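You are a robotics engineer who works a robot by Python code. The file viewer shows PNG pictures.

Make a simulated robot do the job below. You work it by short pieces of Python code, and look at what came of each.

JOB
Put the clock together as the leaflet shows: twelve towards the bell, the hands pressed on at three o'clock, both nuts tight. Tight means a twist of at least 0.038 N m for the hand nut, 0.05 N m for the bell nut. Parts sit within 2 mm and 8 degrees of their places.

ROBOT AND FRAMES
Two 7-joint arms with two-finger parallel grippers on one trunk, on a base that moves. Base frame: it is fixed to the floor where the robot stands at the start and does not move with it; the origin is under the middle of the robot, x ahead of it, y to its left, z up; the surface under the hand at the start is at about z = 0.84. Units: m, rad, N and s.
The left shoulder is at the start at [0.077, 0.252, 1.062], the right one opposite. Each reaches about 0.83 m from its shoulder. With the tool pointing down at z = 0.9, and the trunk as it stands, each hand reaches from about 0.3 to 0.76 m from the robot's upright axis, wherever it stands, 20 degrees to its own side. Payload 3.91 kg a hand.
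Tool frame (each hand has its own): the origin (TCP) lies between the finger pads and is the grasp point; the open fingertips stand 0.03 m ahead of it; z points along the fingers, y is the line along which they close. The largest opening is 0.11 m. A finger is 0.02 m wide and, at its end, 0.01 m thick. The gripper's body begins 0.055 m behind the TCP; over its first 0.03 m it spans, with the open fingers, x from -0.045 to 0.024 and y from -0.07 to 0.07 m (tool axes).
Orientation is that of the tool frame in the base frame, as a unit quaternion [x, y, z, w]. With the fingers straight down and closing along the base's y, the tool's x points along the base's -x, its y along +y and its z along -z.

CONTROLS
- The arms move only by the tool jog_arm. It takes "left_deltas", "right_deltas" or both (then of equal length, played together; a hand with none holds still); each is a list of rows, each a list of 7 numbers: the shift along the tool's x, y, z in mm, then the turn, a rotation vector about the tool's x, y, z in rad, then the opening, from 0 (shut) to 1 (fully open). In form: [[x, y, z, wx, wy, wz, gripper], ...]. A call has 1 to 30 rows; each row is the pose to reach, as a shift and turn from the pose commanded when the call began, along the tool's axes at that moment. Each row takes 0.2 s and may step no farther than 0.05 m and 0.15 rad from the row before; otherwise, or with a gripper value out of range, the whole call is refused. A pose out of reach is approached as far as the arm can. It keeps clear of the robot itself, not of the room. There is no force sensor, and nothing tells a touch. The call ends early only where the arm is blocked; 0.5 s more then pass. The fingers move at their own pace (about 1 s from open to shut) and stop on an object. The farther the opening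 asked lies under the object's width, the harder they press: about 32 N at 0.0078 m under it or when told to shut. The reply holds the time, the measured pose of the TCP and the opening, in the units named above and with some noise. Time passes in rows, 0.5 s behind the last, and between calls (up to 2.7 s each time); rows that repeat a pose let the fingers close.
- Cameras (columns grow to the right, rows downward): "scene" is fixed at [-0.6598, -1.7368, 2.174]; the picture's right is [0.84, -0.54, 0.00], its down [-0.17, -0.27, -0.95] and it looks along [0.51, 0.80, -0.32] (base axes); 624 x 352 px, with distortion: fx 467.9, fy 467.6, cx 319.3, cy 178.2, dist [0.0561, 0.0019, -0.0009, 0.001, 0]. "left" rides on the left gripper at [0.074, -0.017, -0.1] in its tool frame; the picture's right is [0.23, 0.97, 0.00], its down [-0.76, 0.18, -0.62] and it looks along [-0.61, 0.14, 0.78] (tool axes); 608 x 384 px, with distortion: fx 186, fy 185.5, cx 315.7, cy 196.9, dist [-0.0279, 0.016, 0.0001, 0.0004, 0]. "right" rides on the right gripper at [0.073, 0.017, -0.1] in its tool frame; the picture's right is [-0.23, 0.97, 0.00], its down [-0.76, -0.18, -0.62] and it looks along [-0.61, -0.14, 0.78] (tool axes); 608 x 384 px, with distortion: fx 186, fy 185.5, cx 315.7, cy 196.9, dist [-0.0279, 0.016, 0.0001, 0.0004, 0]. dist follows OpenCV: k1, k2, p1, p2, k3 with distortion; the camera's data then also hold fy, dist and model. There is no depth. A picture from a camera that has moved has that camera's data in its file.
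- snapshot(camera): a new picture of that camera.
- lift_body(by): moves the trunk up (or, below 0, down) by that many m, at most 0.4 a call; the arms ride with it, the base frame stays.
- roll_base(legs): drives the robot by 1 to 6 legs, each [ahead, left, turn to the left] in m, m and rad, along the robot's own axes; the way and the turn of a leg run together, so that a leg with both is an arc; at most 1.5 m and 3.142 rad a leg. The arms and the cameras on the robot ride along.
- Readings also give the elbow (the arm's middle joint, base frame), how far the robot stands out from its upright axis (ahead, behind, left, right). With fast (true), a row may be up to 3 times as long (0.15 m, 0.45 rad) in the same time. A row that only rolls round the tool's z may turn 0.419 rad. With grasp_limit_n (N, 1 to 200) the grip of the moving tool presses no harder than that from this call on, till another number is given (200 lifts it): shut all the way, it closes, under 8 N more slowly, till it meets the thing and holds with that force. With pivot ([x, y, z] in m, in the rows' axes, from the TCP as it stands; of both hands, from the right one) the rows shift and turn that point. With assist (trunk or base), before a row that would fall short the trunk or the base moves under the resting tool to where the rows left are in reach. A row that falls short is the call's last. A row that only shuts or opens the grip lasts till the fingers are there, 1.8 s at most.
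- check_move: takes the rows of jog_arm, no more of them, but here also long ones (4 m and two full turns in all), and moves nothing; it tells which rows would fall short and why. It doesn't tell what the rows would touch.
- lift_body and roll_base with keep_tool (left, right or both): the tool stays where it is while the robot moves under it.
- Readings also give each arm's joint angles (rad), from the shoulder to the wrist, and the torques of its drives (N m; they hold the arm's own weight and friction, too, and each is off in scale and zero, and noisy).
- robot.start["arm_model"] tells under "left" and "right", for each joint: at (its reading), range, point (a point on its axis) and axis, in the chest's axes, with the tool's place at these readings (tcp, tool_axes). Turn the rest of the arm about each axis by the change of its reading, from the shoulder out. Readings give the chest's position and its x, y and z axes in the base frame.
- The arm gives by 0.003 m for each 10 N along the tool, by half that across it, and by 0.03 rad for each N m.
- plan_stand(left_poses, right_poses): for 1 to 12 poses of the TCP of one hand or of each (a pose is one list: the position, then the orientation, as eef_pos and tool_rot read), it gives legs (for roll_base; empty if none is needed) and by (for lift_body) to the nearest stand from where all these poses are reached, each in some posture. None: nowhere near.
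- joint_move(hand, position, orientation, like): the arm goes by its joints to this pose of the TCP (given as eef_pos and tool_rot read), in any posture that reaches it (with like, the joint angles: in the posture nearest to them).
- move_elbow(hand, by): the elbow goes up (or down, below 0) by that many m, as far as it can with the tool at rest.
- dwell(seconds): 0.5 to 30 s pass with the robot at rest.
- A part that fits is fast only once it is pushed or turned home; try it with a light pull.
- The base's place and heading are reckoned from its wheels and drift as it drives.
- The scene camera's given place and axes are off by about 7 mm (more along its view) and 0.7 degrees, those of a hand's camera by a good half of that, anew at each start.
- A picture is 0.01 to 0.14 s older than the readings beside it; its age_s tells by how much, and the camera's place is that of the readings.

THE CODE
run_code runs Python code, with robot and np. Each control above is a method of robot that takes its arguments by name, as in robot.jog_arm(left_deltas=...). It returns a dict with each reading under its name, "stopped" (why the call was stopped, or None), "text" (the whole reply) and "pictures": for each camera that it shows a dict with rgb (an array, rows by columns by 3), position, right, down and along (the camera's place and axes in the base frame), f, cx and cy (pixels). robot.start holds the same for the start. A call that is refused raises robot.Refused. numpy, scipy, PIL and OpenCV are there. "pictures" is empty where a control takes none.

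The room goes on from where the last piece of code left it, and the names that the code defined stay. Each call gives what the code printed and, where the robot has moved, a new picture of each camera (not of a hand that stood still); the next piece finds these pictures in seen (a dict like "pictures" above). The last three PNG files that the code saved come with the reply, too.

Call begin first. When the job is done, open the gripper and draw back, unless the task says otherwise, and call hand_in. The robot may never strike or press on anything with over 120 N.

Request:
begin()

```text
The code runs in /workdir/runs/start0.
time_s: 0.0
left_eef_pos: [0.5109, 0.2935, 1.1029]
left_tool_rot: [0.0, 1.0, -0.002, -0.002]
left_gripper_width: 0.11
left_joint angles: [2.498, 0.831, -1.389, 1.581, 1.847, -2.011, 0.836]
left_joint torques: [14.5, -2.89, 5.32, -1.17, -0.09, 0.0, 0.08]
left_elbow: [0.3048, 0.4758, 1.1541]
right_eef_pos: [0.4078, -0.1421, 1.1859]
right_tool_rot: [0.0, 1.0, -0.001, 0.0]
right_gripper_width: 0.1102
right_joint angles: [2.7, 0.55, -1.312, 1.696, -0.965, 2.011, -1.791]
right_joint torques: [15.09, -1.09, 7.09, -3.09, -0.04, 0.07, -0.07]
right_elbow: [0.3285, -0.4011, 1.2292]
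trunk travel left (down, up): [-0.325, 0.189]
robot x, y, heading: [0.0031, 0.002, -0.0]
stands out: [0.564, 0.311, 0.551, 0.473]
chest position: [0.06, 0.0006, 1.0735]
chest axes: [[0.8457, 0.0, -0.5337], [0.0, 1.0, 0.0], [0.5337, 0.0, 0.8457]]
at 0 s; pictures: scene, right, left
```

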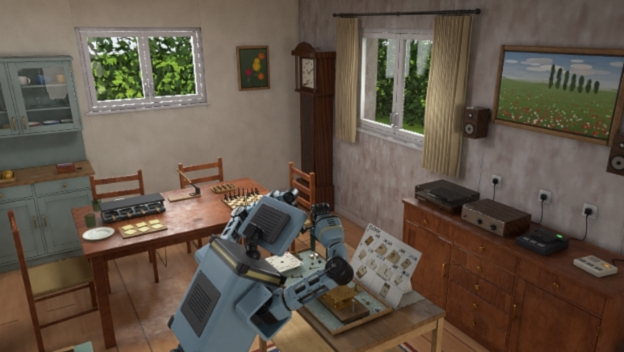

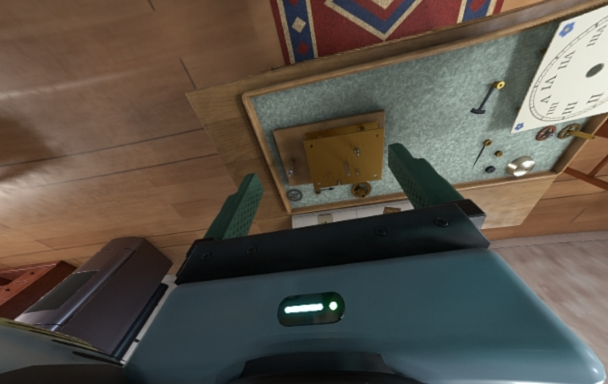

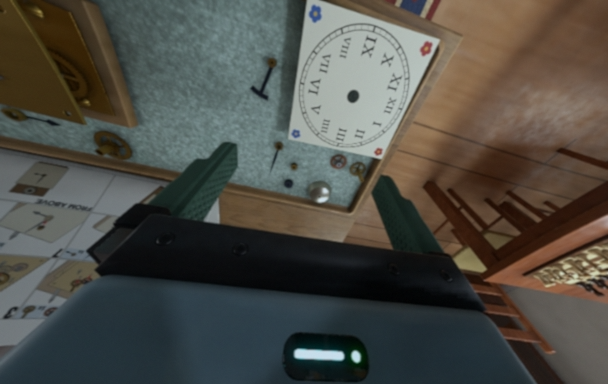

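```python
import numpy as np, cv2, json
from PIL import Image
print(robot.start.keys())
for k,v in robot.start.items():
    if k not in('pictures',): print(k, v)
for c,p in robot.start['pictures'].items():
    print(c,{k:(v if k!='rgb' else v.shape) for k,v in p.items()})
im=robot.start['pictures']['scene']['rgb']
Image.fromarray(im[200:352,250:470]).resize((1320,912),Image.LANCZOS).save('a.png')
Image.fromarray(robot.start['pictures']['left']['rgb']).rotate(180).resize((1216,768),Image.LANCZOS).save('b.png')
Image.fromarray(robot.start['pictures']['right']['rgb']).rotate(180).resize((1216,768),Image.LANCZOS).save('c.png')
print([m for m in dir(robot) if not m.startswith('_')])
```

```text
dict_keys(['stopped', 'text', 'time_s', 'left_eef_pos', 'left_tool_rot', 'left_gripper_width', 'left_joint angles', 'left_joint torques', 'left_elbow', 'right_eef_pos', 'right_tool_rot', 'right_gripper_width', 'right_joint angles', 'right_joint torques', 'right_elbow', 'trunk travel left (down, up)', 'robot x, y, heading', 'stands out', 'chest position', 'chest axes', 'pictures', 'arm_model'])
stopped None
text time_s: 0.0
left_eef_pos: [0.5109, 0.2935, 1.1029]
left_tool_rot: [0.0, 1.0, -0.002, -0.002]
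left_gripper_width: 0.11
left_joint angles: [2.498, 0.831, -1.389, 1.581, 1.847, -2.011, 0.836]
left_joint torques: [14.5, -2.89, 5.32, -1.17, -0.09, 0.0, 0.08]
left_elbow: [0.3048, 0.4758, 1.1541]
right_eef_pos: [0.4078, -0.1421, 1.1859]
right_tool_rot: [0.0, 1.0, -0.001, 0.0]
right_gripper_width: 0.1102
right_joint angles: [2.7, 0.55, -1.312, 1.696, -0.965, 2.011, -1.791]
right_joint torques: [15.09, -1.09, 7.09, -3.09, -0.04, 0.07, -0.07]
right_elbow: [0.3285, -0.4011, 1.2292]
trunk travel left (down, up): [-0.325, 0.189]
robot x, y, heading: [0.0031, 0.002, -0.0]
stands out: [0.564, 0.311, 0.551, 0.473]
chest position: [0.06, 0.0006, 1.0735]
chest axes: [[0.8457, 0.0, -0.5337], [0.0, 1.0, 0.0], [0.5337, 0.0, 0.8457]]
time_s 0.0
left_eef_pos [0.5109, 0.2935, 1.1029]
left_tool_rot [0.0, 1.0, -0.002, -0.002]
left_gripper_width 0.11
left_joint angles [2.498, 0.831, -1.389, 1.581, 1.847, -2.011, 0.836]
left_joint torques [14.5, -2.89, 5.32, -1.17, -0.09, 0.0, 0.08]
left_elbow [0.3048, 0.4758, 1.1541]
right_eef_pos [0.4078, -0.1421, 1.1859]
right_tool_rot [0.0, 1.0, -0.001, 0.0]
right_gripper_width 0.1102
right_joint angles [2.7, 0.55, -1.312, 1.696, -0.965, 2.011, -1.791]
right_joint torques [15.09, -1.09, 7.09, -3.09, -0.04, 0.07, -0.07]
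right_elbow [0.3285, -0.4011, 1.2292]
trunk travel left (down, up) [-0.325, 0.189]
robot x, y, heading [0.0031, 0.002, -0.0]
stands out [0.564, 0.311, 0.551, 0.473]
chest position [0.06, 0.0006, 1.0735]
chest axes [[0.8457, 0.0, -0.5337], [0.0, 1.0, 0.0], [0.5337, 0.0, 0.8457]]
arm_model {'left': {'at': [2.49792, 0.83043, -1.38858, 1.58057, 1.84621, -2.0101, 0.83654], 'range': [[-1.15192, 2.96706], [-0.40143, 2.56563], [-2.56563, 2.56563], [0.03491, 2.51327], [-2.86234, 2.86234], [-2.00713, 2.00713], [-3.00197, 3.00197]], 'point': [[0.02, 0.182, 0.0], [0.02, 0.252, 0.0], [0.0604, 0.3257, 0.0539], [0.1634, 0.4778, 0.2002], [0.2039, 0.4338, 0.2839], [0.2638, 0.2938, 0.4268], [0.2931, 0.2937, 0.3803]], 'axis': [[0.0, -1.0, 0.0], [-0.7999, 0.0, 0.6002], [-0.4048, -0.7383, -0.5395], [0.8669, -0.1222, -0.4832], [-0.2869, 0.6705, -0.6842], [-0.628, -0.671, -0.3942], [-0.5327, 0.0014, 0.8463]], 'slides': [False, False, False, False, False, False, False], 'tcp': [0.365, 0.2935, 0.266], 'tool_axes': [[-0.8463, -0.0012, -0.5327], [-0.0003, 1.0, -0.0019], [0.5327, -0.0014, -0.8463]]}, 'right': {'at': [2.70072, 0.55013, -1.31319, 1.69663, -0.96517, 2.00992, -1.79036], 'range': [[-1.15192, 2.96706], [-0.40143, 2.56563], [-2.56563, 2.56563], [0.03491, 2.51327], [-2.86234, 2.86234], [-2.00713, 2.00713], [-3.00197, 3.00197]], 'point': [[0.02, -0.182, 0.0], [0.02, -0.252, 0.0], [0.0563, -0.3042, 0.077], [0.1406, -0.4013, 0.2736], [0.1455, -0.3269, 0.3443], [0.1329, -0.1423, 0.4414], [0.1622, -0.1424, 0.3949]], 'axis': [[0.0, -1.0, 0.0], [0.9044, 0.0, -0.4267], [0.3637, -0.5228, 0.771], [-0.9314, -0.2172, 0.2921], [-0.0602, 0.8834, 0.4647], [-0.8253, 0.2178, -0.521], [0.5338, -0.0001, -0.8456]], 'slides': [False, False, False, False, False, False, False], 'tcp': [0.2343, -0.1424, 0.2807],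 'tool_axes': [[-0.8456, 0.0001, -0.5338], [0.0001, 1.0, 0.0], [0.5338, -0.0001, -0.8456]]}}
scene {'position': array([-0.6598, -1.7368,  2.174 ]), 'right': array([ 0.8403, -0.5421,  0.    ]), 'down': array([-0.1712, -0.2654, -0.9488]), 'along': array([ 0.5144,  0.7973, -0.3159]), 'f': 467.9, 'cx': 319.3, 'cy': 178.2, 'fy': 467.6, 'dist': array([ 0.0561,  0.0019, -0.0009,  0.001 ,  0.    ]), 'model': 'radial', 'age_s': 0.106, 'rgb': (352, 624, 3)}
right {'position': array([ 0.3357, -0.1247,  1.2838]), 'right': array([ 0.2278,  0.9737, -0.    ]), 'down': array([ 0.7617, -0.1781,  0.6229]), 'along': array([ 0.6065, -0.1419, -0.7823]), 'f': 186.0, 'cx': 315.7, 'cy': 196.9, 'fy': 185.5, 'dist': array([-0.0279,  0.016 ,  0.0001,  0.0004,  0.    ]), 'model': 'radial', 'age_s': 0.104, 'rgb': (384, 608, 3)}
left {'position': array([0.4367, 0.2754, 1.203 ]), 'right': array([-0.2285,  0.9736, -0.0014]), 'down': array([0.7618, 0.1797, 0.6224]), 'along': array([ 0.6062,  0.1412, -0.7827]), 'f': 186.0, 'cx': 315.7, 'cy': 196.9, 'fy': 185.5, 'dist': array([-0.0279,  0.016 ,  0.0001,  0.0004,  0.    ]), 'model': 'radial', 'age_s': 0.108, 'rgb': (384, 608, 3)}
['Refused', 'start']
at 0 s; pictures: a.png, b.png, c.png
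```

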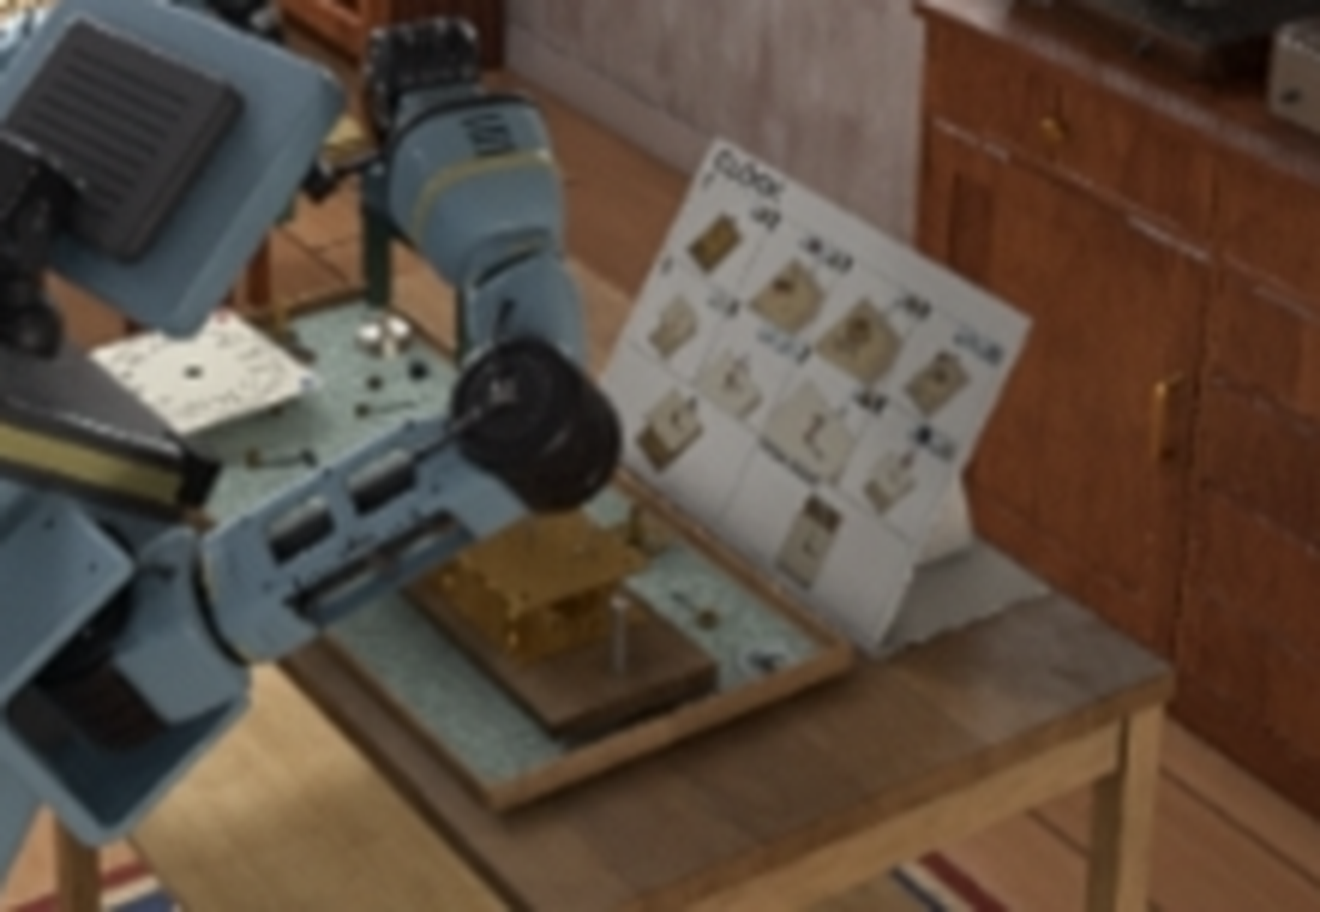

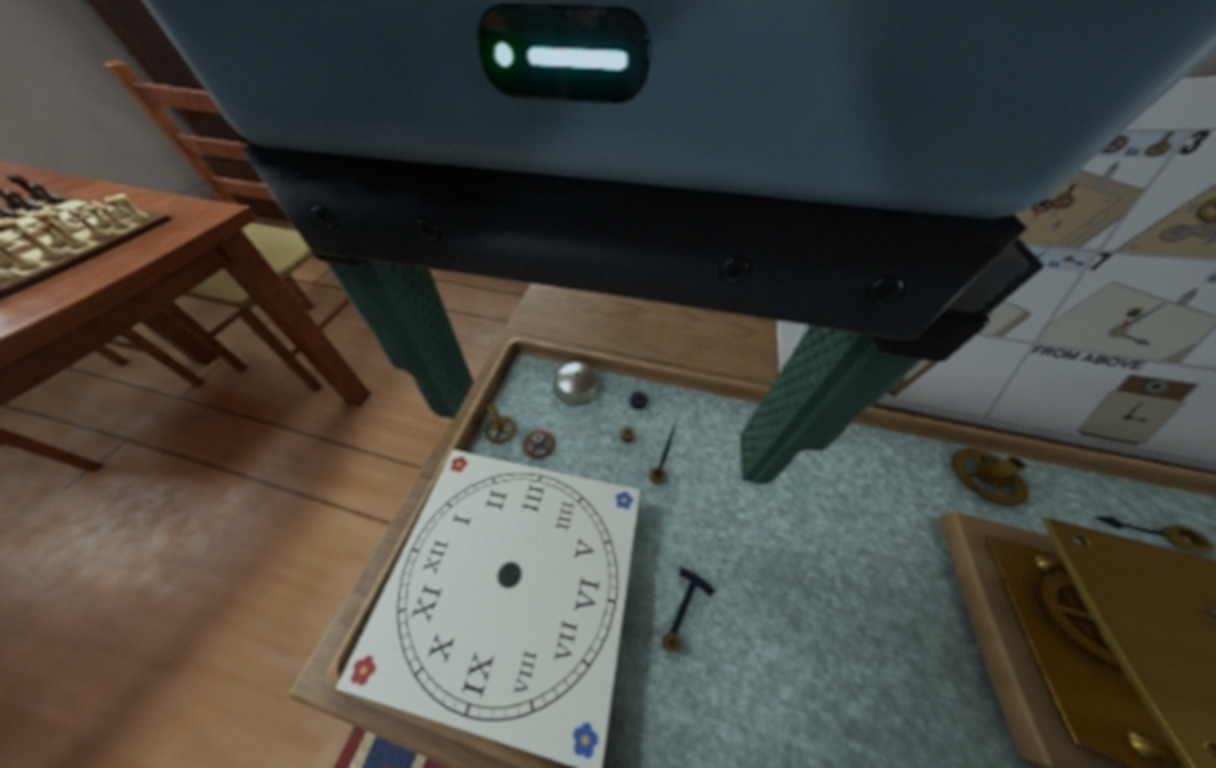

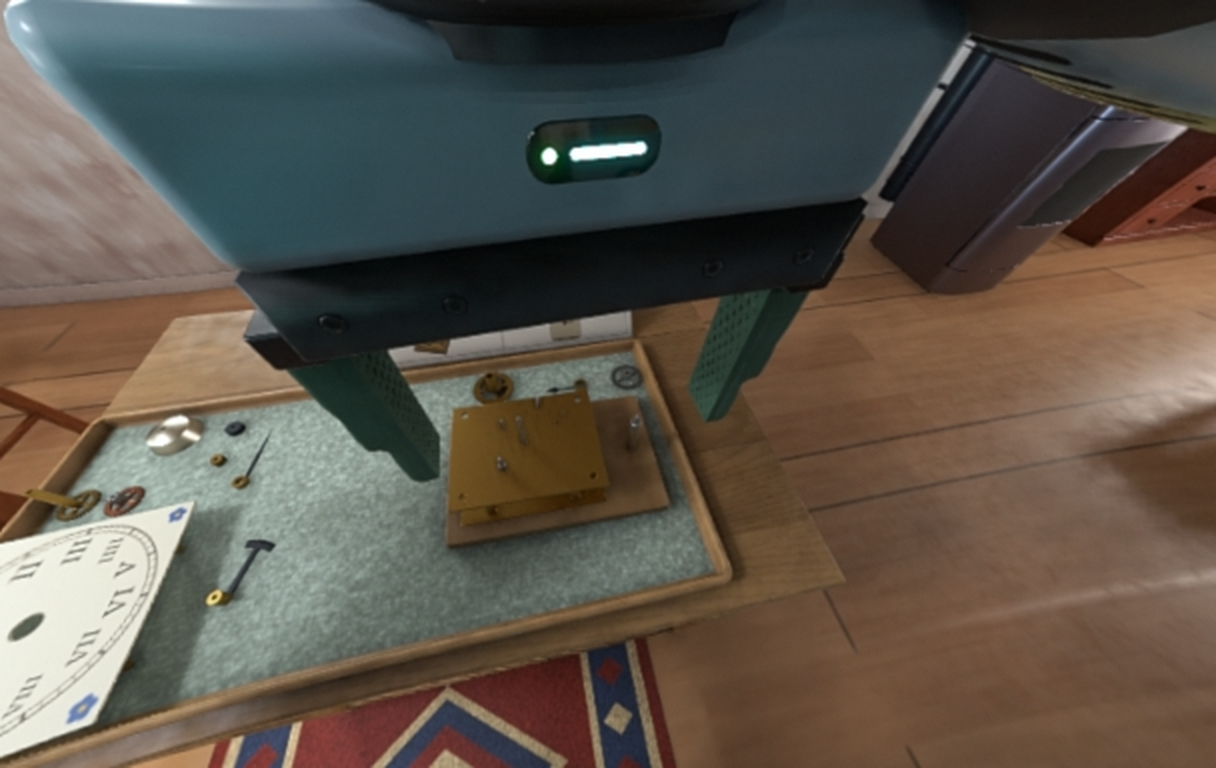

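```python
from scipy.spatial.transform import Rotation as Rot, Slerp
import time
np.set_printoptions(precision=4,suppress=True,linewidth=160)
def K_of(p): return np.array([[p['f'],0,p['cx']],[0,p['fy'],p['cy']],[0,0,1.]])
def Rc(p): return np.array([p['right'],p['down'],p['along']])  # base->cam
def ray(p,uv):
    uv=np.array(uv,float).reshape(-1,1,2)
    n=cv2.undistortPointsIter(uv,K_of(p),np.array(p['dist'],float),None,None,(3,50,1e-10)).reshape(-1,2)
    d=np.c_[n,np.ones(len(n))]@Rc(p)
    return d/np.linalg.norm(d,axis=1,keepdims=True)
def onz(p,uv,z):
    d=ray(p,uv); t=(z-p['position'][2])/d[:,2]
    r=p['position']+d*t[:,None]
    return r[0] if len(r)==1 else r
def proj(p,X):
    X=np.array(X,float).reshape(-1,3)
    c=(X-p['position'])@Rc(p).T
    x=c[:,0]/c[:,2]; y=c[:,1]/c[:,2]
    k1,k2,p1,p2,k3=p['dist']; r2=x*x+y*y
    f=1+k1*r2+k2*r2*r2+k3*r2**3
    xd=x*f+2*p1*x*y+p2*(r2+2*x*x); yd=y*f+p1*(r2+2*y*y)+2*p2*x*y
    uv=np.c_[p['f']*xd+p['cx'],p['fy']*yd+p['cy']]
    uv[c[:,2]<=0]=-1e4
    return uv
def tri(obs):
    A=np.zeros((3,3));b=np.zeros(3)
    L=[]
    for p,uv in obs:
        d=ray(p,uv)[0];M=np.eye(3)-np.outer(d,d);A+=M;b+=M@p['position'];L.append((M,p['position']))
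    X=np.linalg.solve(A,b)
    return X,np.array([np.linalg.norm(M@(X-o)) for M,o in L])
def ortho(p,x0,x1,y0,y1,z,res=0.0005):
    # up = +x, left = +y
    xs=np.arange(x1,x0,-res);ys=np.arange(y1,y0,-res)
    XX,YY=np.meshgrid(xs,ys,indexing='ij')
    uv=proj(p,np.c_[XX.ravel(),YY.ravel(),np.full(XX.size,z)]).astype(np.float32)
    return cv2.remap(p['rgb'],uv[:,0].reshape(XX.shape),uv[:,1].reshape(XX.shape),cv2.INTER_CUBIC)
def grid(img,x0,x1,y0,y1,res,step=0.05,col=(255,255,0)):
    img=img.copy()
    for x in np.arange(np.ceil(x0/step-1e-6)*step,x1,step):
        r=int(round((x1-x)/res)); cv2.line(img,(0,r),(12,r),col,1); cv2.putText(img,'%.3f'%x,(14,r+4),0,0.4,col,1)
        for y in np.arange(np.ceil(y0/step-1e-6)*step,y1,step):
            c=int(round((y1-y)/res)); cv2.drawMarker(img,(c,r),col,cv2.MARKER_CROSS,5,1)
    for y in np.arange(np.ceil(y0/step-1e-6)*step,y1,step):
        c=int(round((y1-y)/res)); cv2.line(img,(c,0),(c,12),col,1); cv2.putText(img,'%.3f'%y,(c-18,24),0,0.4,col,1)
    return img
def save(n,img): Image.fromarray(np.ascontiguousarray(img)).save(n)
P=robot.start['pictures']
a=(0.25,0.85,-0.4,0.5)
save('a.png',grid(ortho(P['right'],*a,0.84,0.0008),*a,0.0008))
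save('b.png',grid(ortho(P['left'],*a,0.84,0.0008),*a,0.0008))
s=P['scene']
def sc(u,v): return (250+u/6-0.42,200+v/6-0.42)
for n,uv in dict(lbr=(880,650),trayfr=(497,800),traybr=(850,655),tablebr=(1170,672)).items(): print(n,onz(s,sc(*uv),0.84))
print(tri([(P['right'],(607-175/2,383-435/2)),(P['left'],(607-577/2,383-383/2))]))
print(tri([(P['right'],(607-218/2,383-461/2)),(P['left'],(607-628/2,383-435/2))]))
print(tri([(P['right'],(607-25/2,383-627/2)),(P['left'],(607-509/2,383-575/2))]))
```

```text
lbr [ 0.736  -0.2694  0.84  ]
trayfr [ 0.3625 -0.2611  0.84  ]
traybr [ 0.7107 -0.2617  0.84  ]
tablebr [ 0.9128 -0.4166  0.84  ]
(array([0.6877, 0.3408, 0.8553]), array([0.0008, 0.0008]))
(array([0.6333, 0.2722, 0.8562]), array([0.0006, 0.0006]))
(array([0.4787, 0.3425, 0.8813]), array([0.0018, 0.0018]))
at 0 s; pictures: a.png, b.png
```

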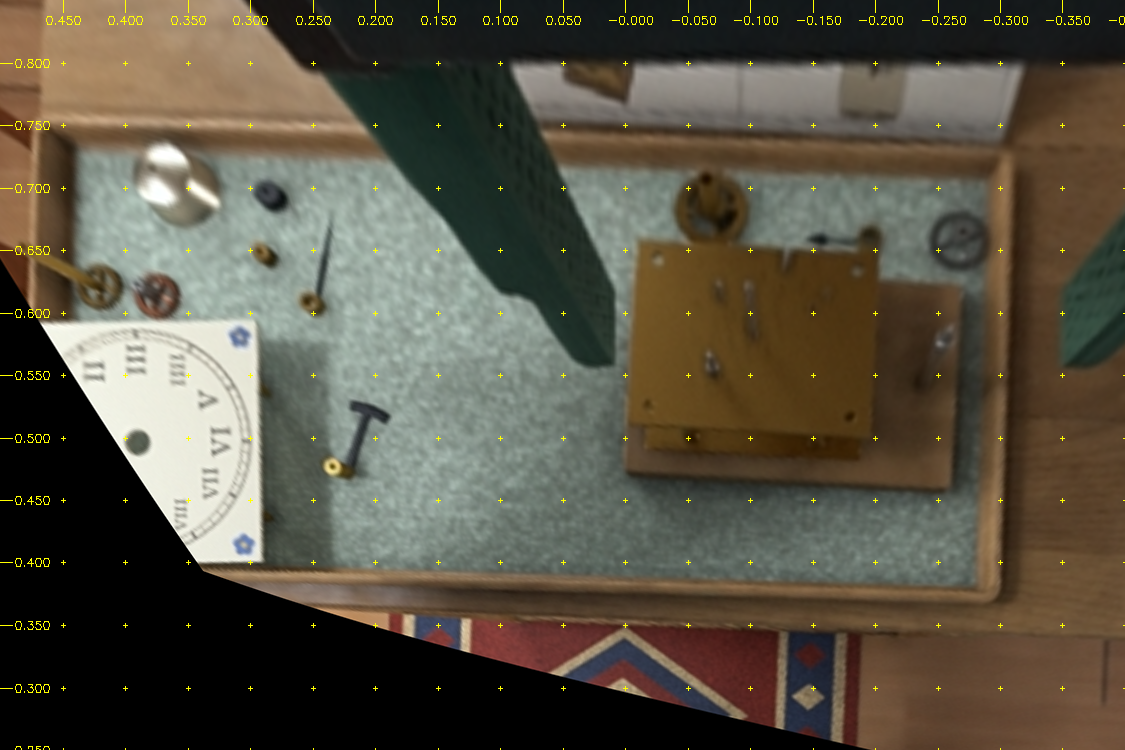

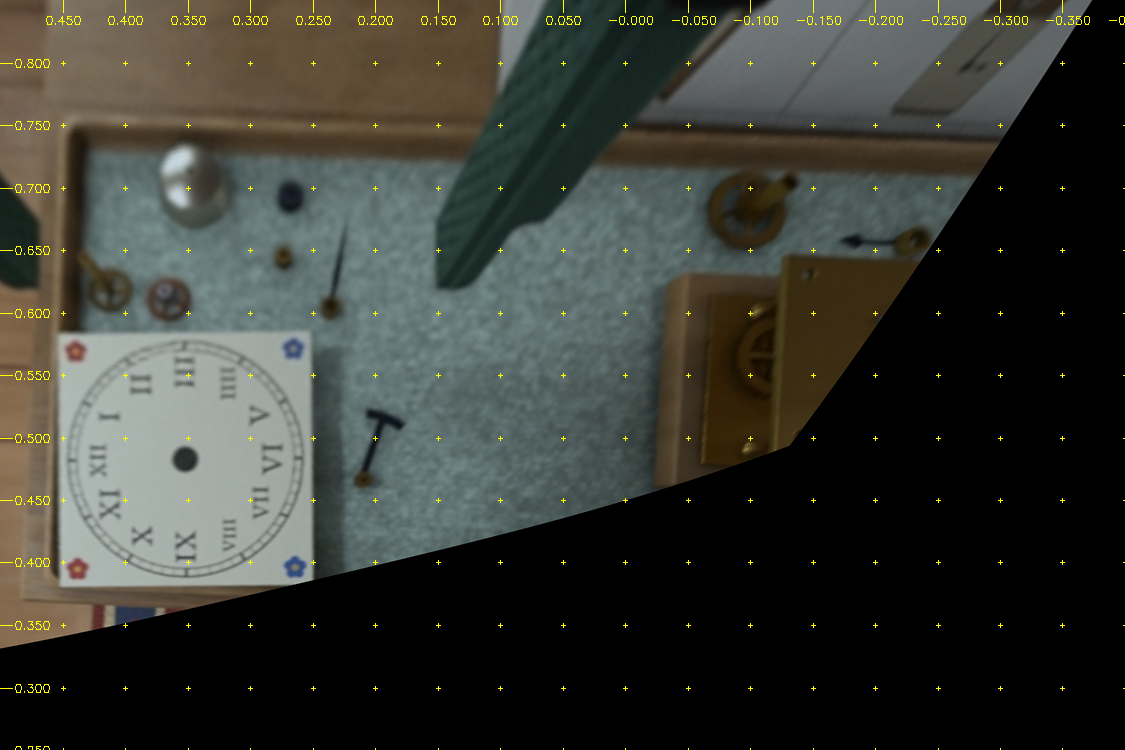

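```python
S=dict(robot.start)
def upd(r):
    for k,v in r.items():
        if k not in('pictures','text'): S[k]=v
    return r
def pose(h): return np.array(S[h+'_eef_pos'],float), Rot.from_quat(S[h+'_tool_rot'])
CMD={h:pose(h) for h in('left','right')}
GR={'left':1.0,'right':1.0}
R0=Rot.from_quat([0,1,0,0])
def ori(yaw=0,pitch=0,roll=0):
    # yaw about base z (deg) after pitch (fingers forward) and roll
    return Rot.from_euler('z',yaw,degrees=True)*Rot.from_euler('y',-pitch,degrees=True)*Rot.from_euler('x',roll,degrees=True)*R0
def rows_to(p0,r0,p1,r1,g,step=0.03,astep=0.12,n=None):
    dp=r0.inv().apply(p1-p0); dr=(r0.inv()*r1).as_rotvec()
    if n is None: n=int(max(1,np.ceil(np.linalg.norm(dp)/step-1e-9),np.ceil(np.linalg.norm(dr)/astep-1e-9)))
    return [[*(dp*1000*k/n),*(dr*k/n),g] for k in range(1,n+1)]
def jog(h,rows,**kw):
    r=upd(robot.jog_arm(**{h+'_deltas':[[float(x) for x in w] for w in rows]},**kw))
    GR[h]=rows[-1][6]
    if r['stopped']: print('STOPPED:',r['stopped'])
    return r
def go(h,p=None,r=None,g=None,step=0.03,astep=0.12,hold=0,v=True,**kw):
    p0,r0=CMD[h]
    p=p0.copy() if p is None else np.array(p,float); r=r0 if r is None else r; g=GR[h] if g is None else g
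    rows=rows_to(p0,r0,p,r,g,step,astep)
    if len(rows)+hold>30:
        sl=Slerp([0,1],Rot.concatenate([r0,r]))
        res=go(h,(p0+p)/2,sl(0.5),g,step,astep,0,False,**kw)
        if res['stopped']: return res
        return go(h,p,r,g,step,astep,hold,v,**kw)
    rows+= [rows[-1]]*hold
    res=jog(h,rows,**kw)
    pm,rm=pose(h)
    e=np.linalg.norm(pm-p); ea=(rm*r.inv()).magnitude()
    if res['stopped'] : CMD[h]=(pm,rm)
    else: CMD[h]=(p,r)
    if v or res['stopped'] or e>0.004: print(h,'at',pm,'err mm',(pm-p)*1000,'rot err',(rm*r.inv()).as_rotvec(),'w',S[h+'_gripper_width'])
    return res
def chk(h,p,r):
    p0,r0=CMD[h]
    rows=rows_to(p0,r0,np.array(p,float),r,GR[h],0.05,0.15)
    if len(rows)>30: rows=rows_to(p0,r0,np.array(p,float),r,GR[h],n=30)
    return robot.check_move(**{h+'_deltas':[[float(x) for x in w] for w in rows]})['text']
def snap(c):
    r=upd(robot.snapshot(camera=c)); return r['pictures'][c]
def ony(p,uv,y):
    d=ray(p,uv)[0]; return p['position']+d*(y-p['position'][1])/d[1]
print(ony(s,sc(1030,320),-0.29),ony(s,sc(880,650),-0.29),ony(s,sc(718,140),0.10))
print(chk('right',[0.58,-0.10,1.10],ori(0,45)))
```

```text
[ 0.8595 -0.29    1.1143] [ 0.7165 -0.29    0.8587] [0.8515 0.1    1.1284]
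every row is in reach
at 0 s; pictures: scene
```

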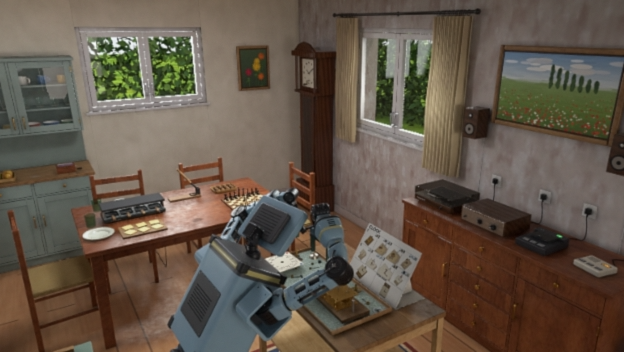

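```python
r=go('right',[0.62,-0.10,1.10],ori(0,45))
p=snap('right')
save('a.png',cv2.resize(p['rgb'][::-1,::-1],None,fx=2,fy=2,interpolation=cv2.INTER_CUBIC))
print(r['text']); V0=p
```

```text
right at [ 0.6184 -0.1006  1.0997] err mm [-1.6 -0.6 -0.3] rot err [ 0.0018 -0.0005  0.0008] w 0.1102
time_s: 2.1
left_eef_pos: [0.5109, 0.2935, 1.103]
left_tool_rot: [0.0, 1.0, -0.002, -0.002]
left_gripper_width: 0.11
left_joint angles: [2.494, 0.833, -1.389, 1.583, 1.845, -2.007, 0.836]
left_joint torques: [14.48, -3.15, 5.46, -1.51, -0.11, 0.03, 0.08]
left_elbow: [0.3041, 0.4791, 1.1548]
right_eef_pos: [0.6184, -0.1006, 1.0997]
right_tool_rot: [0.0, 0.924, 0.001, 0.383]
right_gripper_width: 0.1102
right_joint angles: [2.505, 0.478, -1.541, 1.703, -1.958, 1.461, -1.899]
right_joint torques: [18.93, 0.35, 8.88, -1.93, -0.82, -0.26, 0.0]
right_elbow: [0.3654, -0.3788, 1.1761]
right joints allow a turn about the tool's z of: [5.411, -1.047]
trunk travel left (down, up): [-0.325, 0.189]
robot x, y, heading: [0.0031, 0.002, -0.0]
stands out: [0.647, 0.311, 0.551, 0.441]
chest position: [0.0605, 0.0001, 1.0747]
chest axes: [[0.8466, 0.0, -0.5323], [0.0, 1.0, 0.0001], [0.5323, -0.0001, 0.8466]]
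at 2 s; pictures: scene, right, a.png
```

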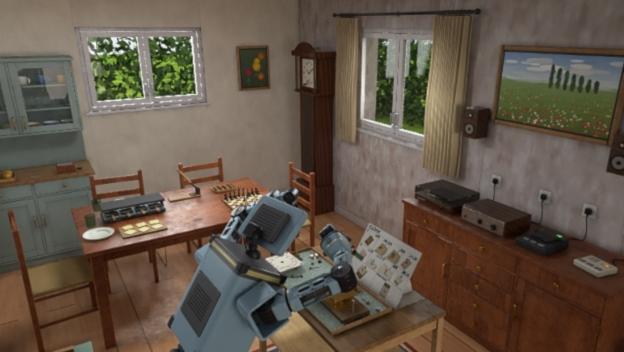

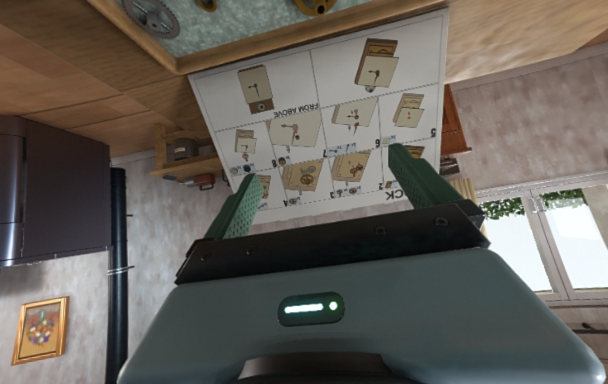

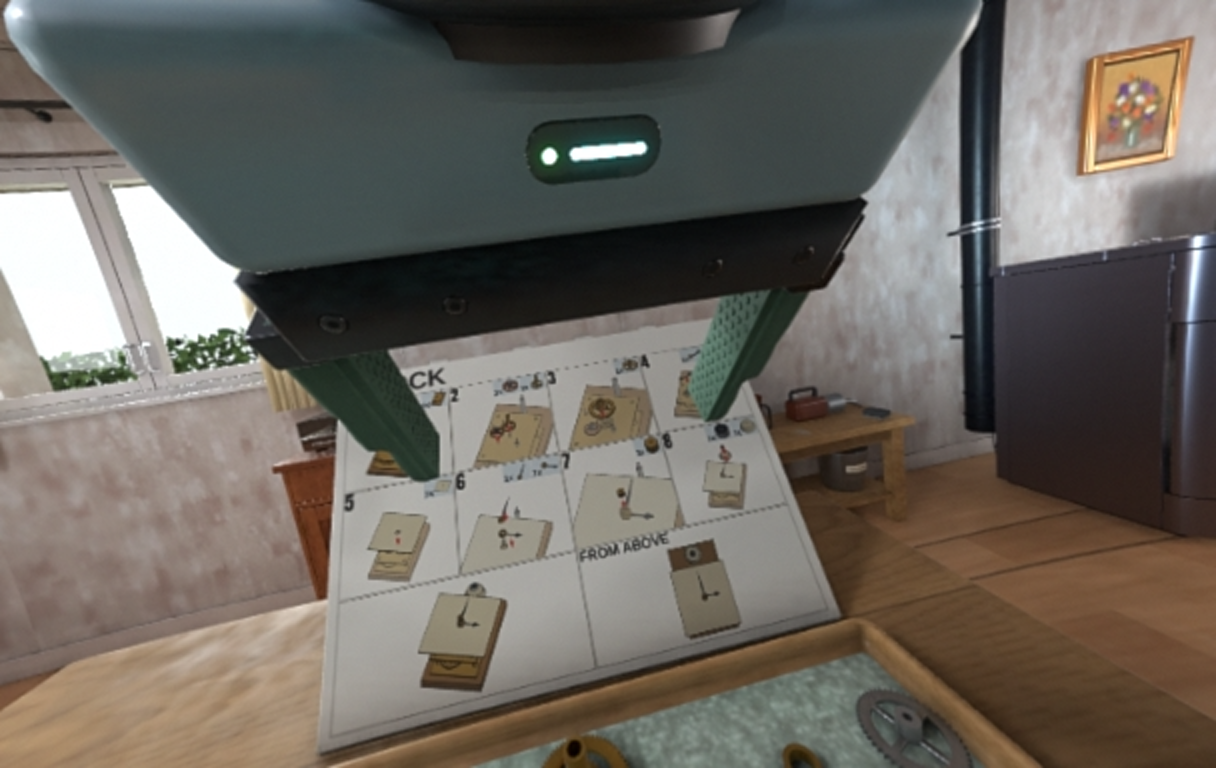

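```python
r=go('right',[0.70,-0.10,1.17],ori(0,45))
p=snap('right')
def up2(p,f=2): return cv2.resize(p['rgb'][::-1,::-1],None,fx=f,fy=f,interpolation=cv2.INTER_CUBIC)
def u2(u,v,f=2): return (607-((u+0.5)/f-0.5),383-((v+0.5)/f-0.5))
save('a.png',up2(p)); V1=p
print(onz(V0,u2(318,752),0.84),onz(V0,u2(842,617),0.84))
```

```text
right at [ 0.6999 -0.0998  1.1709] err mm [-0.1  0.2  0.9] rot err [ 0.0026  0.0014 -0.0011] w 0.1102
[0.7721 0.12   0.84  ] [ 0.7482 -0.3037  0.84  ]
at 3 s; pictures: scene, right, a.png
```

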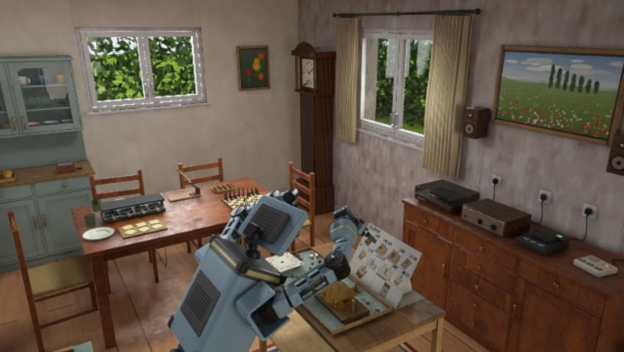

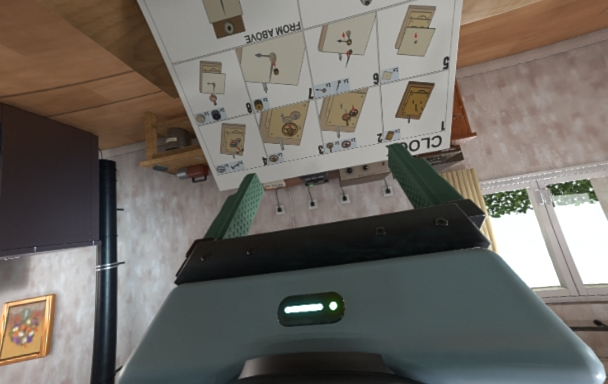

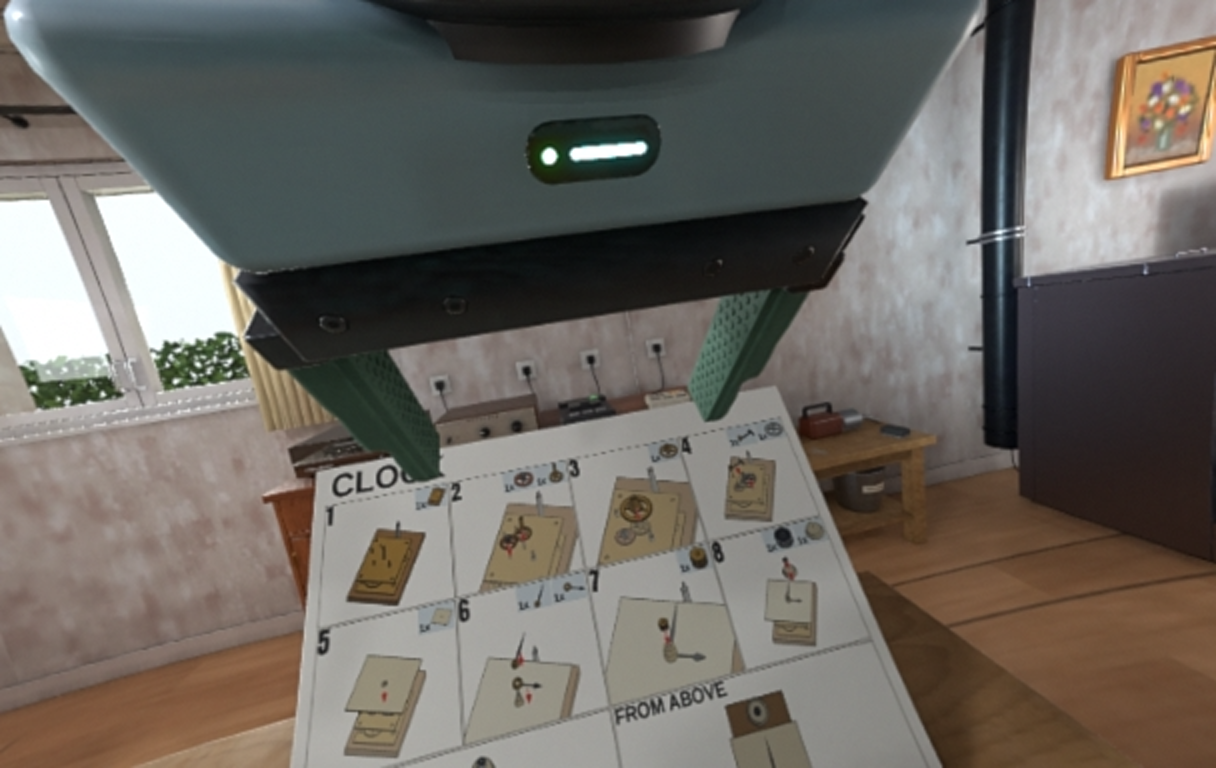

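```python
pts=[((349,501),(323,642)),((460,482),(463,611)),((566,461),(594,581)),((668,441),(717,552)),((454,396),(456,491)),((551,378),(573,469)),((645,362),(686,446)),((581,555),(615,712)),((693,553),(757,711)),((785,505),(869,641))]
Xs=[]
for a,b in pts:
    X,e=tri([(V0,u2(*a)),(V1,u2(*b))]);print(X,e);Xs.append(X)
Xs=np.array(Xs);c=Xs.mean(0);n=np.linalg.svd(Xs-c)[2][2]; n=n*np.sign(n[2]);print(c,n,(Xs-c)@n)
def onpl(p,uv,c,n):
    d=ray(p,uv)[0];return p['position']+d*((c-p['position'])@n)/(d@n)
print(onpl(V1,u2(316,470),c,n),onpl(V1,u2(776,386),c,n),onpl(V0,u2(318,752),c,n),onpl(V0,u2(842,617),c,n))
LC,LN=c,n
```

```text
[0.8435 0.0942 0.9989] [0.0001 0.0001]
[ 0.8428 -0.0024  0.995 ] [0.0002 0.0002]
[ 0.8384 -0.1017  0.9948] [0.0004 0.0004]
[ 0.8359 -0.2029  0.9932] [0.001 0.001]
[ 0.8901 -0.0041  1.0692] [0.0001 0.0001]
[ 0.8782 -0.1037  1.0707] [0.0005 0.0005]
[ 0.8771 -0.2051  1.0693] [0.0005 0.0005]
[ 0.8025 -0.0978  0.9203] [0.0006 0.0006]
[ 0.7856 -0.1938  0.9063] [0.0007 0.0007]
[ 0.7918 -0.2915  0.9242] [0.0005 0.0005]
[ 0.8386 -0.1109  0.9942] [-0.8722  0.0296  0.4883] [ 0.0041 -0.0001  0.0008 -0.0008 -0.0051  0.003   0.0003 -0.0042  0.0008  0.0013]
[0.9085 0.1067 1.1059] [ 0.8921 -0.3081  1.1018] [0.7643 0.1142 0.8479] [ 0.7467 -0.3024  0.8417]
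at 3 s; pictures: none, as the robot has not moved
```

```python
LU=np.cross([0,0,1.],LN);LU/=np.linalg.norm(LU)   # rightwards on the sheet
LV=np.cross(LN,LU)  # up on the sheet
print(LU,LV)
def lpt(u,v): return LC+LU*u+LV*v
def sheet(p,u0,u1,v0,v1,res):
    us=np.arange(u0,u1,res);vs=np.arange(v1,v0,-res)
    UU,VV=np.meshgrid(us,vs)
    uv=proj(p,LC+UU.reshape(-1,1)*LU+VV.reshape(-1,1)*LV).astype(np.float32)
    return cv2.remap(p['rgb'],uv[:,0].reshape(UU.shape),uv[:,1].reshape(UU.shape),cv2.INTER_CUBIC)
CAMP={'right':np.array([0.073,0.017,-0.1]),'left':np.array([0.074,-0.017,-0.1])}
def viewpose(u,v,pitch=70,yaw=0,gap=0.03,ang=12):
    r=ori(yaw,pitch); T=lpt(u,v)
    d=r.apply([-np.sin(np.radians(ang)),-0.1,np.cos(np.radians(ang))]);d/=np.linalg.norm(d)
    for L in np.arange(0.08,0.3,0.002):
        cam=T-d*L; tcp=cam-r.apply(CAMP['right'])
        tips=[tcp+r.apply([x,y,0.03]) for x in(-.01,.01) for y in(-.065,.065)]
        if min((t-LC)@LN for t in tips)>=gap: return tcp,r,L
for u in(-0.155,-0.06,0.04,0.14):
    for v in(0.043,-0.043):
        t,r,L=viewpose(u,v); print(u,v,t,L,chk('right',t,r))
```

```text
[-0.034  -0.9994  0.    ] [ 0.4881 -0.0166  0.8727]
-0.155 0.043 [0.8241 0.0424 1.0886] 0.1620000000000001 right hand would fall short: row 5 (row 5: the arm would meet the robot's body; short by 0.026 m and 0.052 rad; no clear posture reaches the last pose from here; it does with the base 0.1 m ahead and 0.0 to the left; with assist the robot looks for a place from which the rows are in reach)
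-0.155 -0.043 [0.7822 0.0439 1.0135] 0.1620000000000001 every row is in reach
-0.06 0.043 [ 0.8209 -0.0525  1.0886] 0.1620000000000001 every row is in reach
-0.06 -0.043 [ 0.7789 -0.0511  1.0135] 0.1620000000000001 every row is in reach
0.04 0.043 [ 0.8175 -0.1525  1.0886] 0.1620000000000001 every row is in reach
0.04 -0.043 [ 0.7756 -0.151   1.0135] 0.1620000000000001 every row is in reach
0.14 0.043 [ 0.8141 -0.2524  1.0886] 0.1620000000000001 every row is in reach
0.14 -0.043 [ 0.7722 -0.251   1.0135] 0.1620000000000001 every row is in reach
at 3 s; pictures: scene
```

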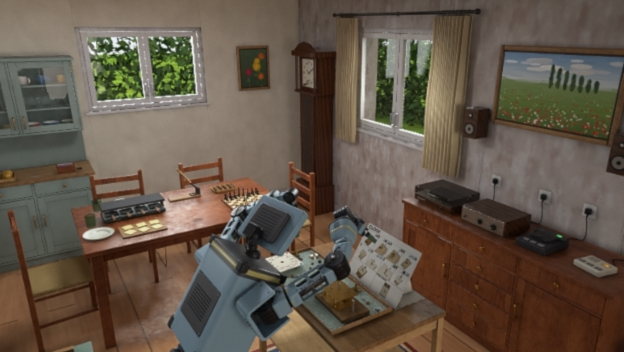

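```python
LP={}
for i,u in enumerate((-0.06,0.04,0.14)):
    t,r,L=viewpose(u,0.043,pitch=78,ang=4,gap=0.025)
    c=chk('right',t,r); print(t,L,c)
    if 'every' not in c: continue
    go('right',t,r)
    p=snap('right');LP[(0,i)]=p
    save('abc'[i]+'.png',sheet(p,u-(0.15 if i==0 else 0.07),u+0.07,-0.01,0.10,0.00015))
```

```text
[ 0.8327 -0.0543  1.1023] 0.14400000000000007 every row is in reach
right at [ 0.8317 -0.053   1.1021] err mm [-1.0134  1.3034 -0.1818] rot err [-0.0016  0.0031 -0.0013] w 0.1102
[ 0.8293 -0.1542  1.1023] 0.14400000000000007 every row is in reach
right at [ 0.8299 -0.1545  1.1029] err mm [ 0.5822 -0.2543  0.6182] rot err [-0.0016  0.0031 -0.0013] w 0.1102
[ 0.8259 -0.2542  1.1023] 0.14400000000000007 every row is in reach
right at [ 0.8251 -0.2542  1.1037] err mm [-0.8222 -0.012   1.4182] rot err [-0.0013  0.0031  0.0016] w 0.1102
at 8 s; pictures: scene, right, a.png, b.png, c.png
```

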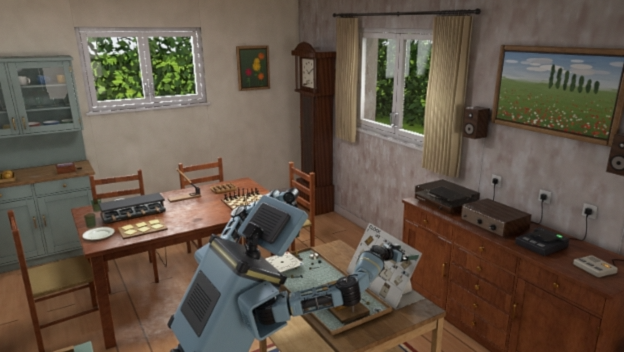

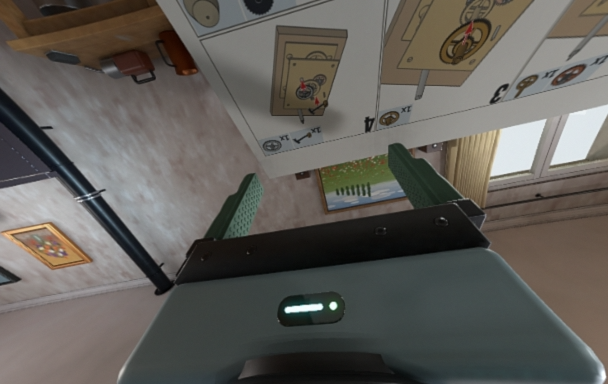

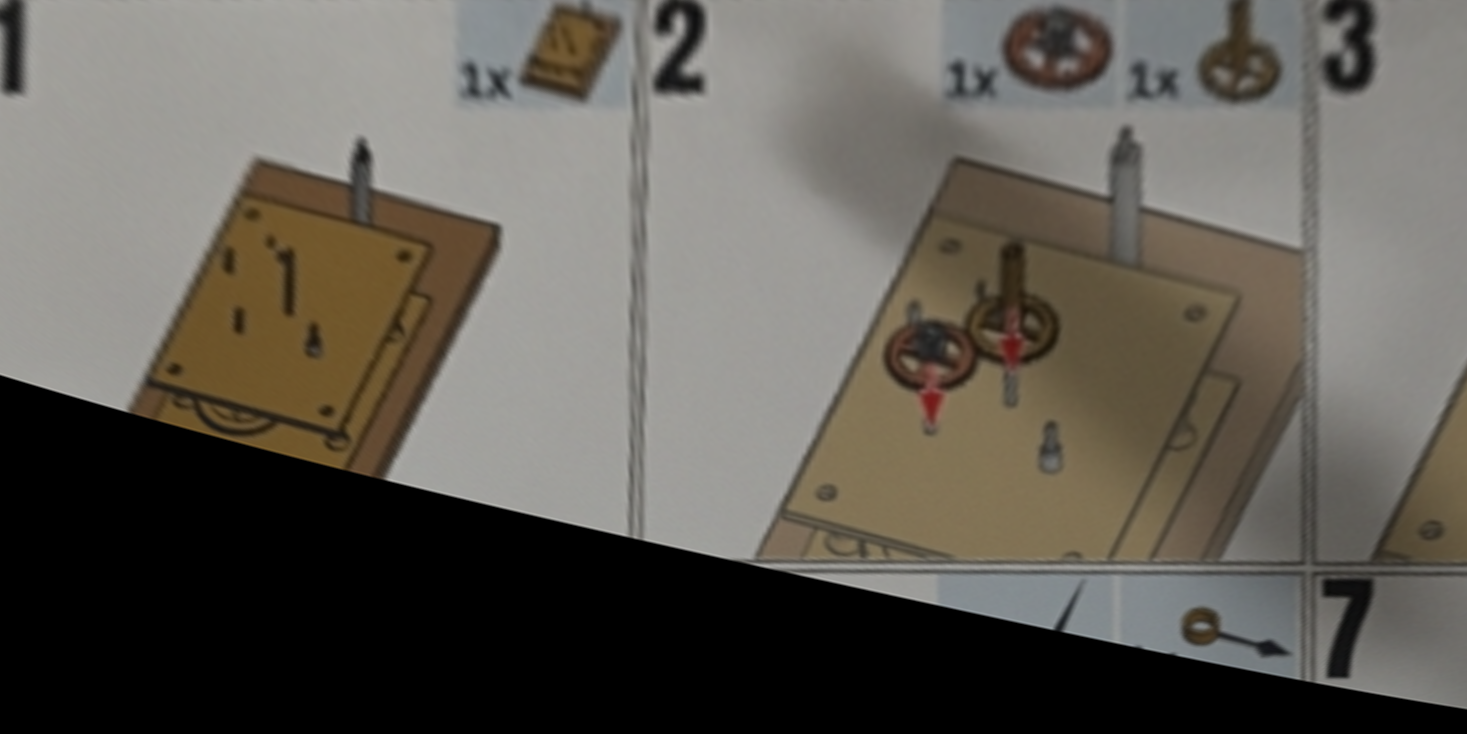

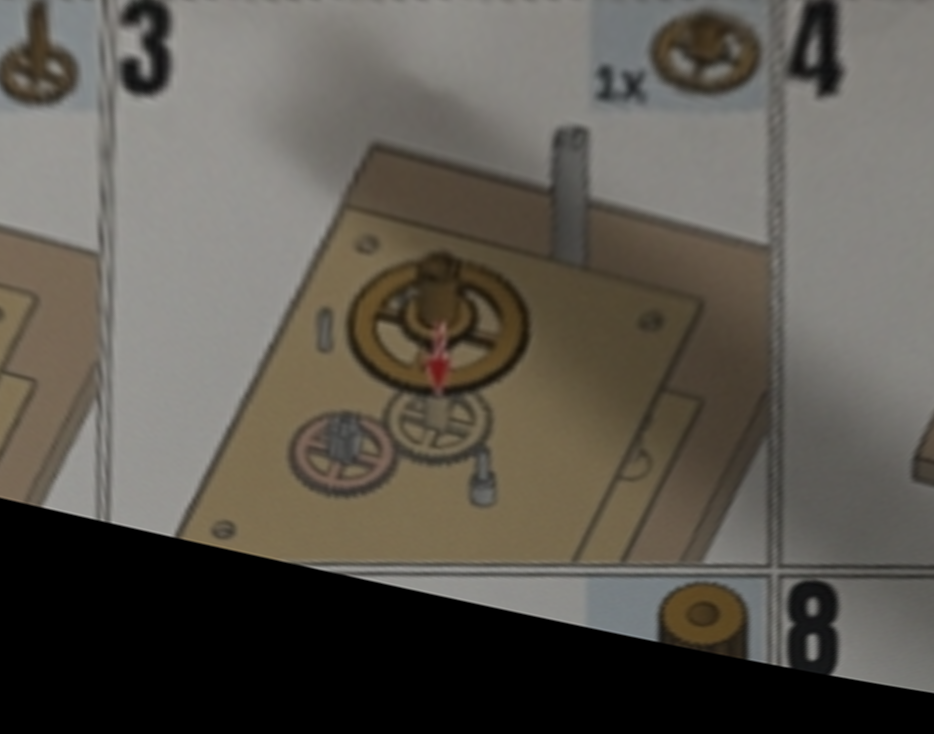

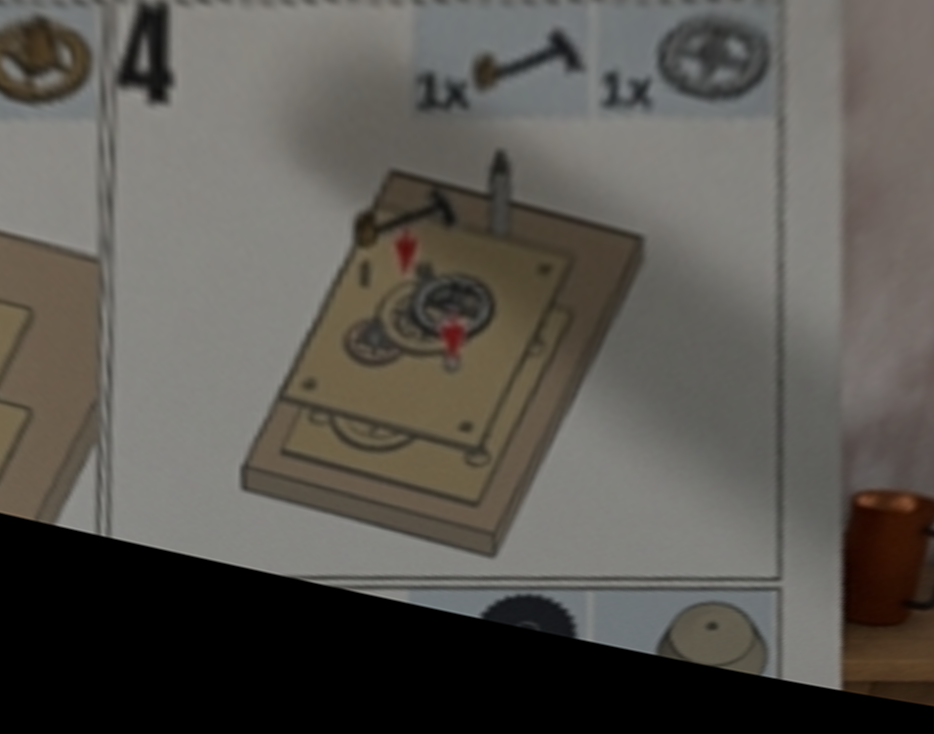

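```python
for i,u in enumerate((0.14,0.04,-0.08)):
    t,r,L=viewpose(u,-0.038,pitch=74,ang=4,gap=0.025)
    c=chk('right',t,r); print(t,L,c)
    if 'every' not in c: continue
    go('right',t,r)
    p=snap('right');LP[(1,i)]=p
    save('abc'[i]+'.png',sheet(p,u-(0.13 if i==2 else 0.07),u+0.075,-0.095,0.02,0.00015))
```

```text
[ 0.7875 -0.2524  1.0343] 0.14800000000000008 every row is in reach
right at [ 0.787  -0.2517  1.0342] err mm [-0.4884  0.7469 -0.0684] rot err [ 0.     -0.0027  0.    ] w 0.1102
[ 0.7909 -0.1525  1.0343] 0.14800000000000008 every row is in reach
right at [ 0.7909 -0.1521  1.0335] err mm [ 0.0161  0.4046 -0.7684] rot err [ 0.0012 -0.0011 -0.0016] w 0.1102
[ 0.795  -0.0326  1.0343] 0.14800000000000008 every row is in reach
right at [ 0.7963 -0.0342  1.0331] err mm [ 1.3414 -1.6262 -1.1684] rot err [ 0.0012 -0.0011 -0.0016] w 0.1102
at 11 s; pictures: scene, right, a.png, b.png, c.png
```

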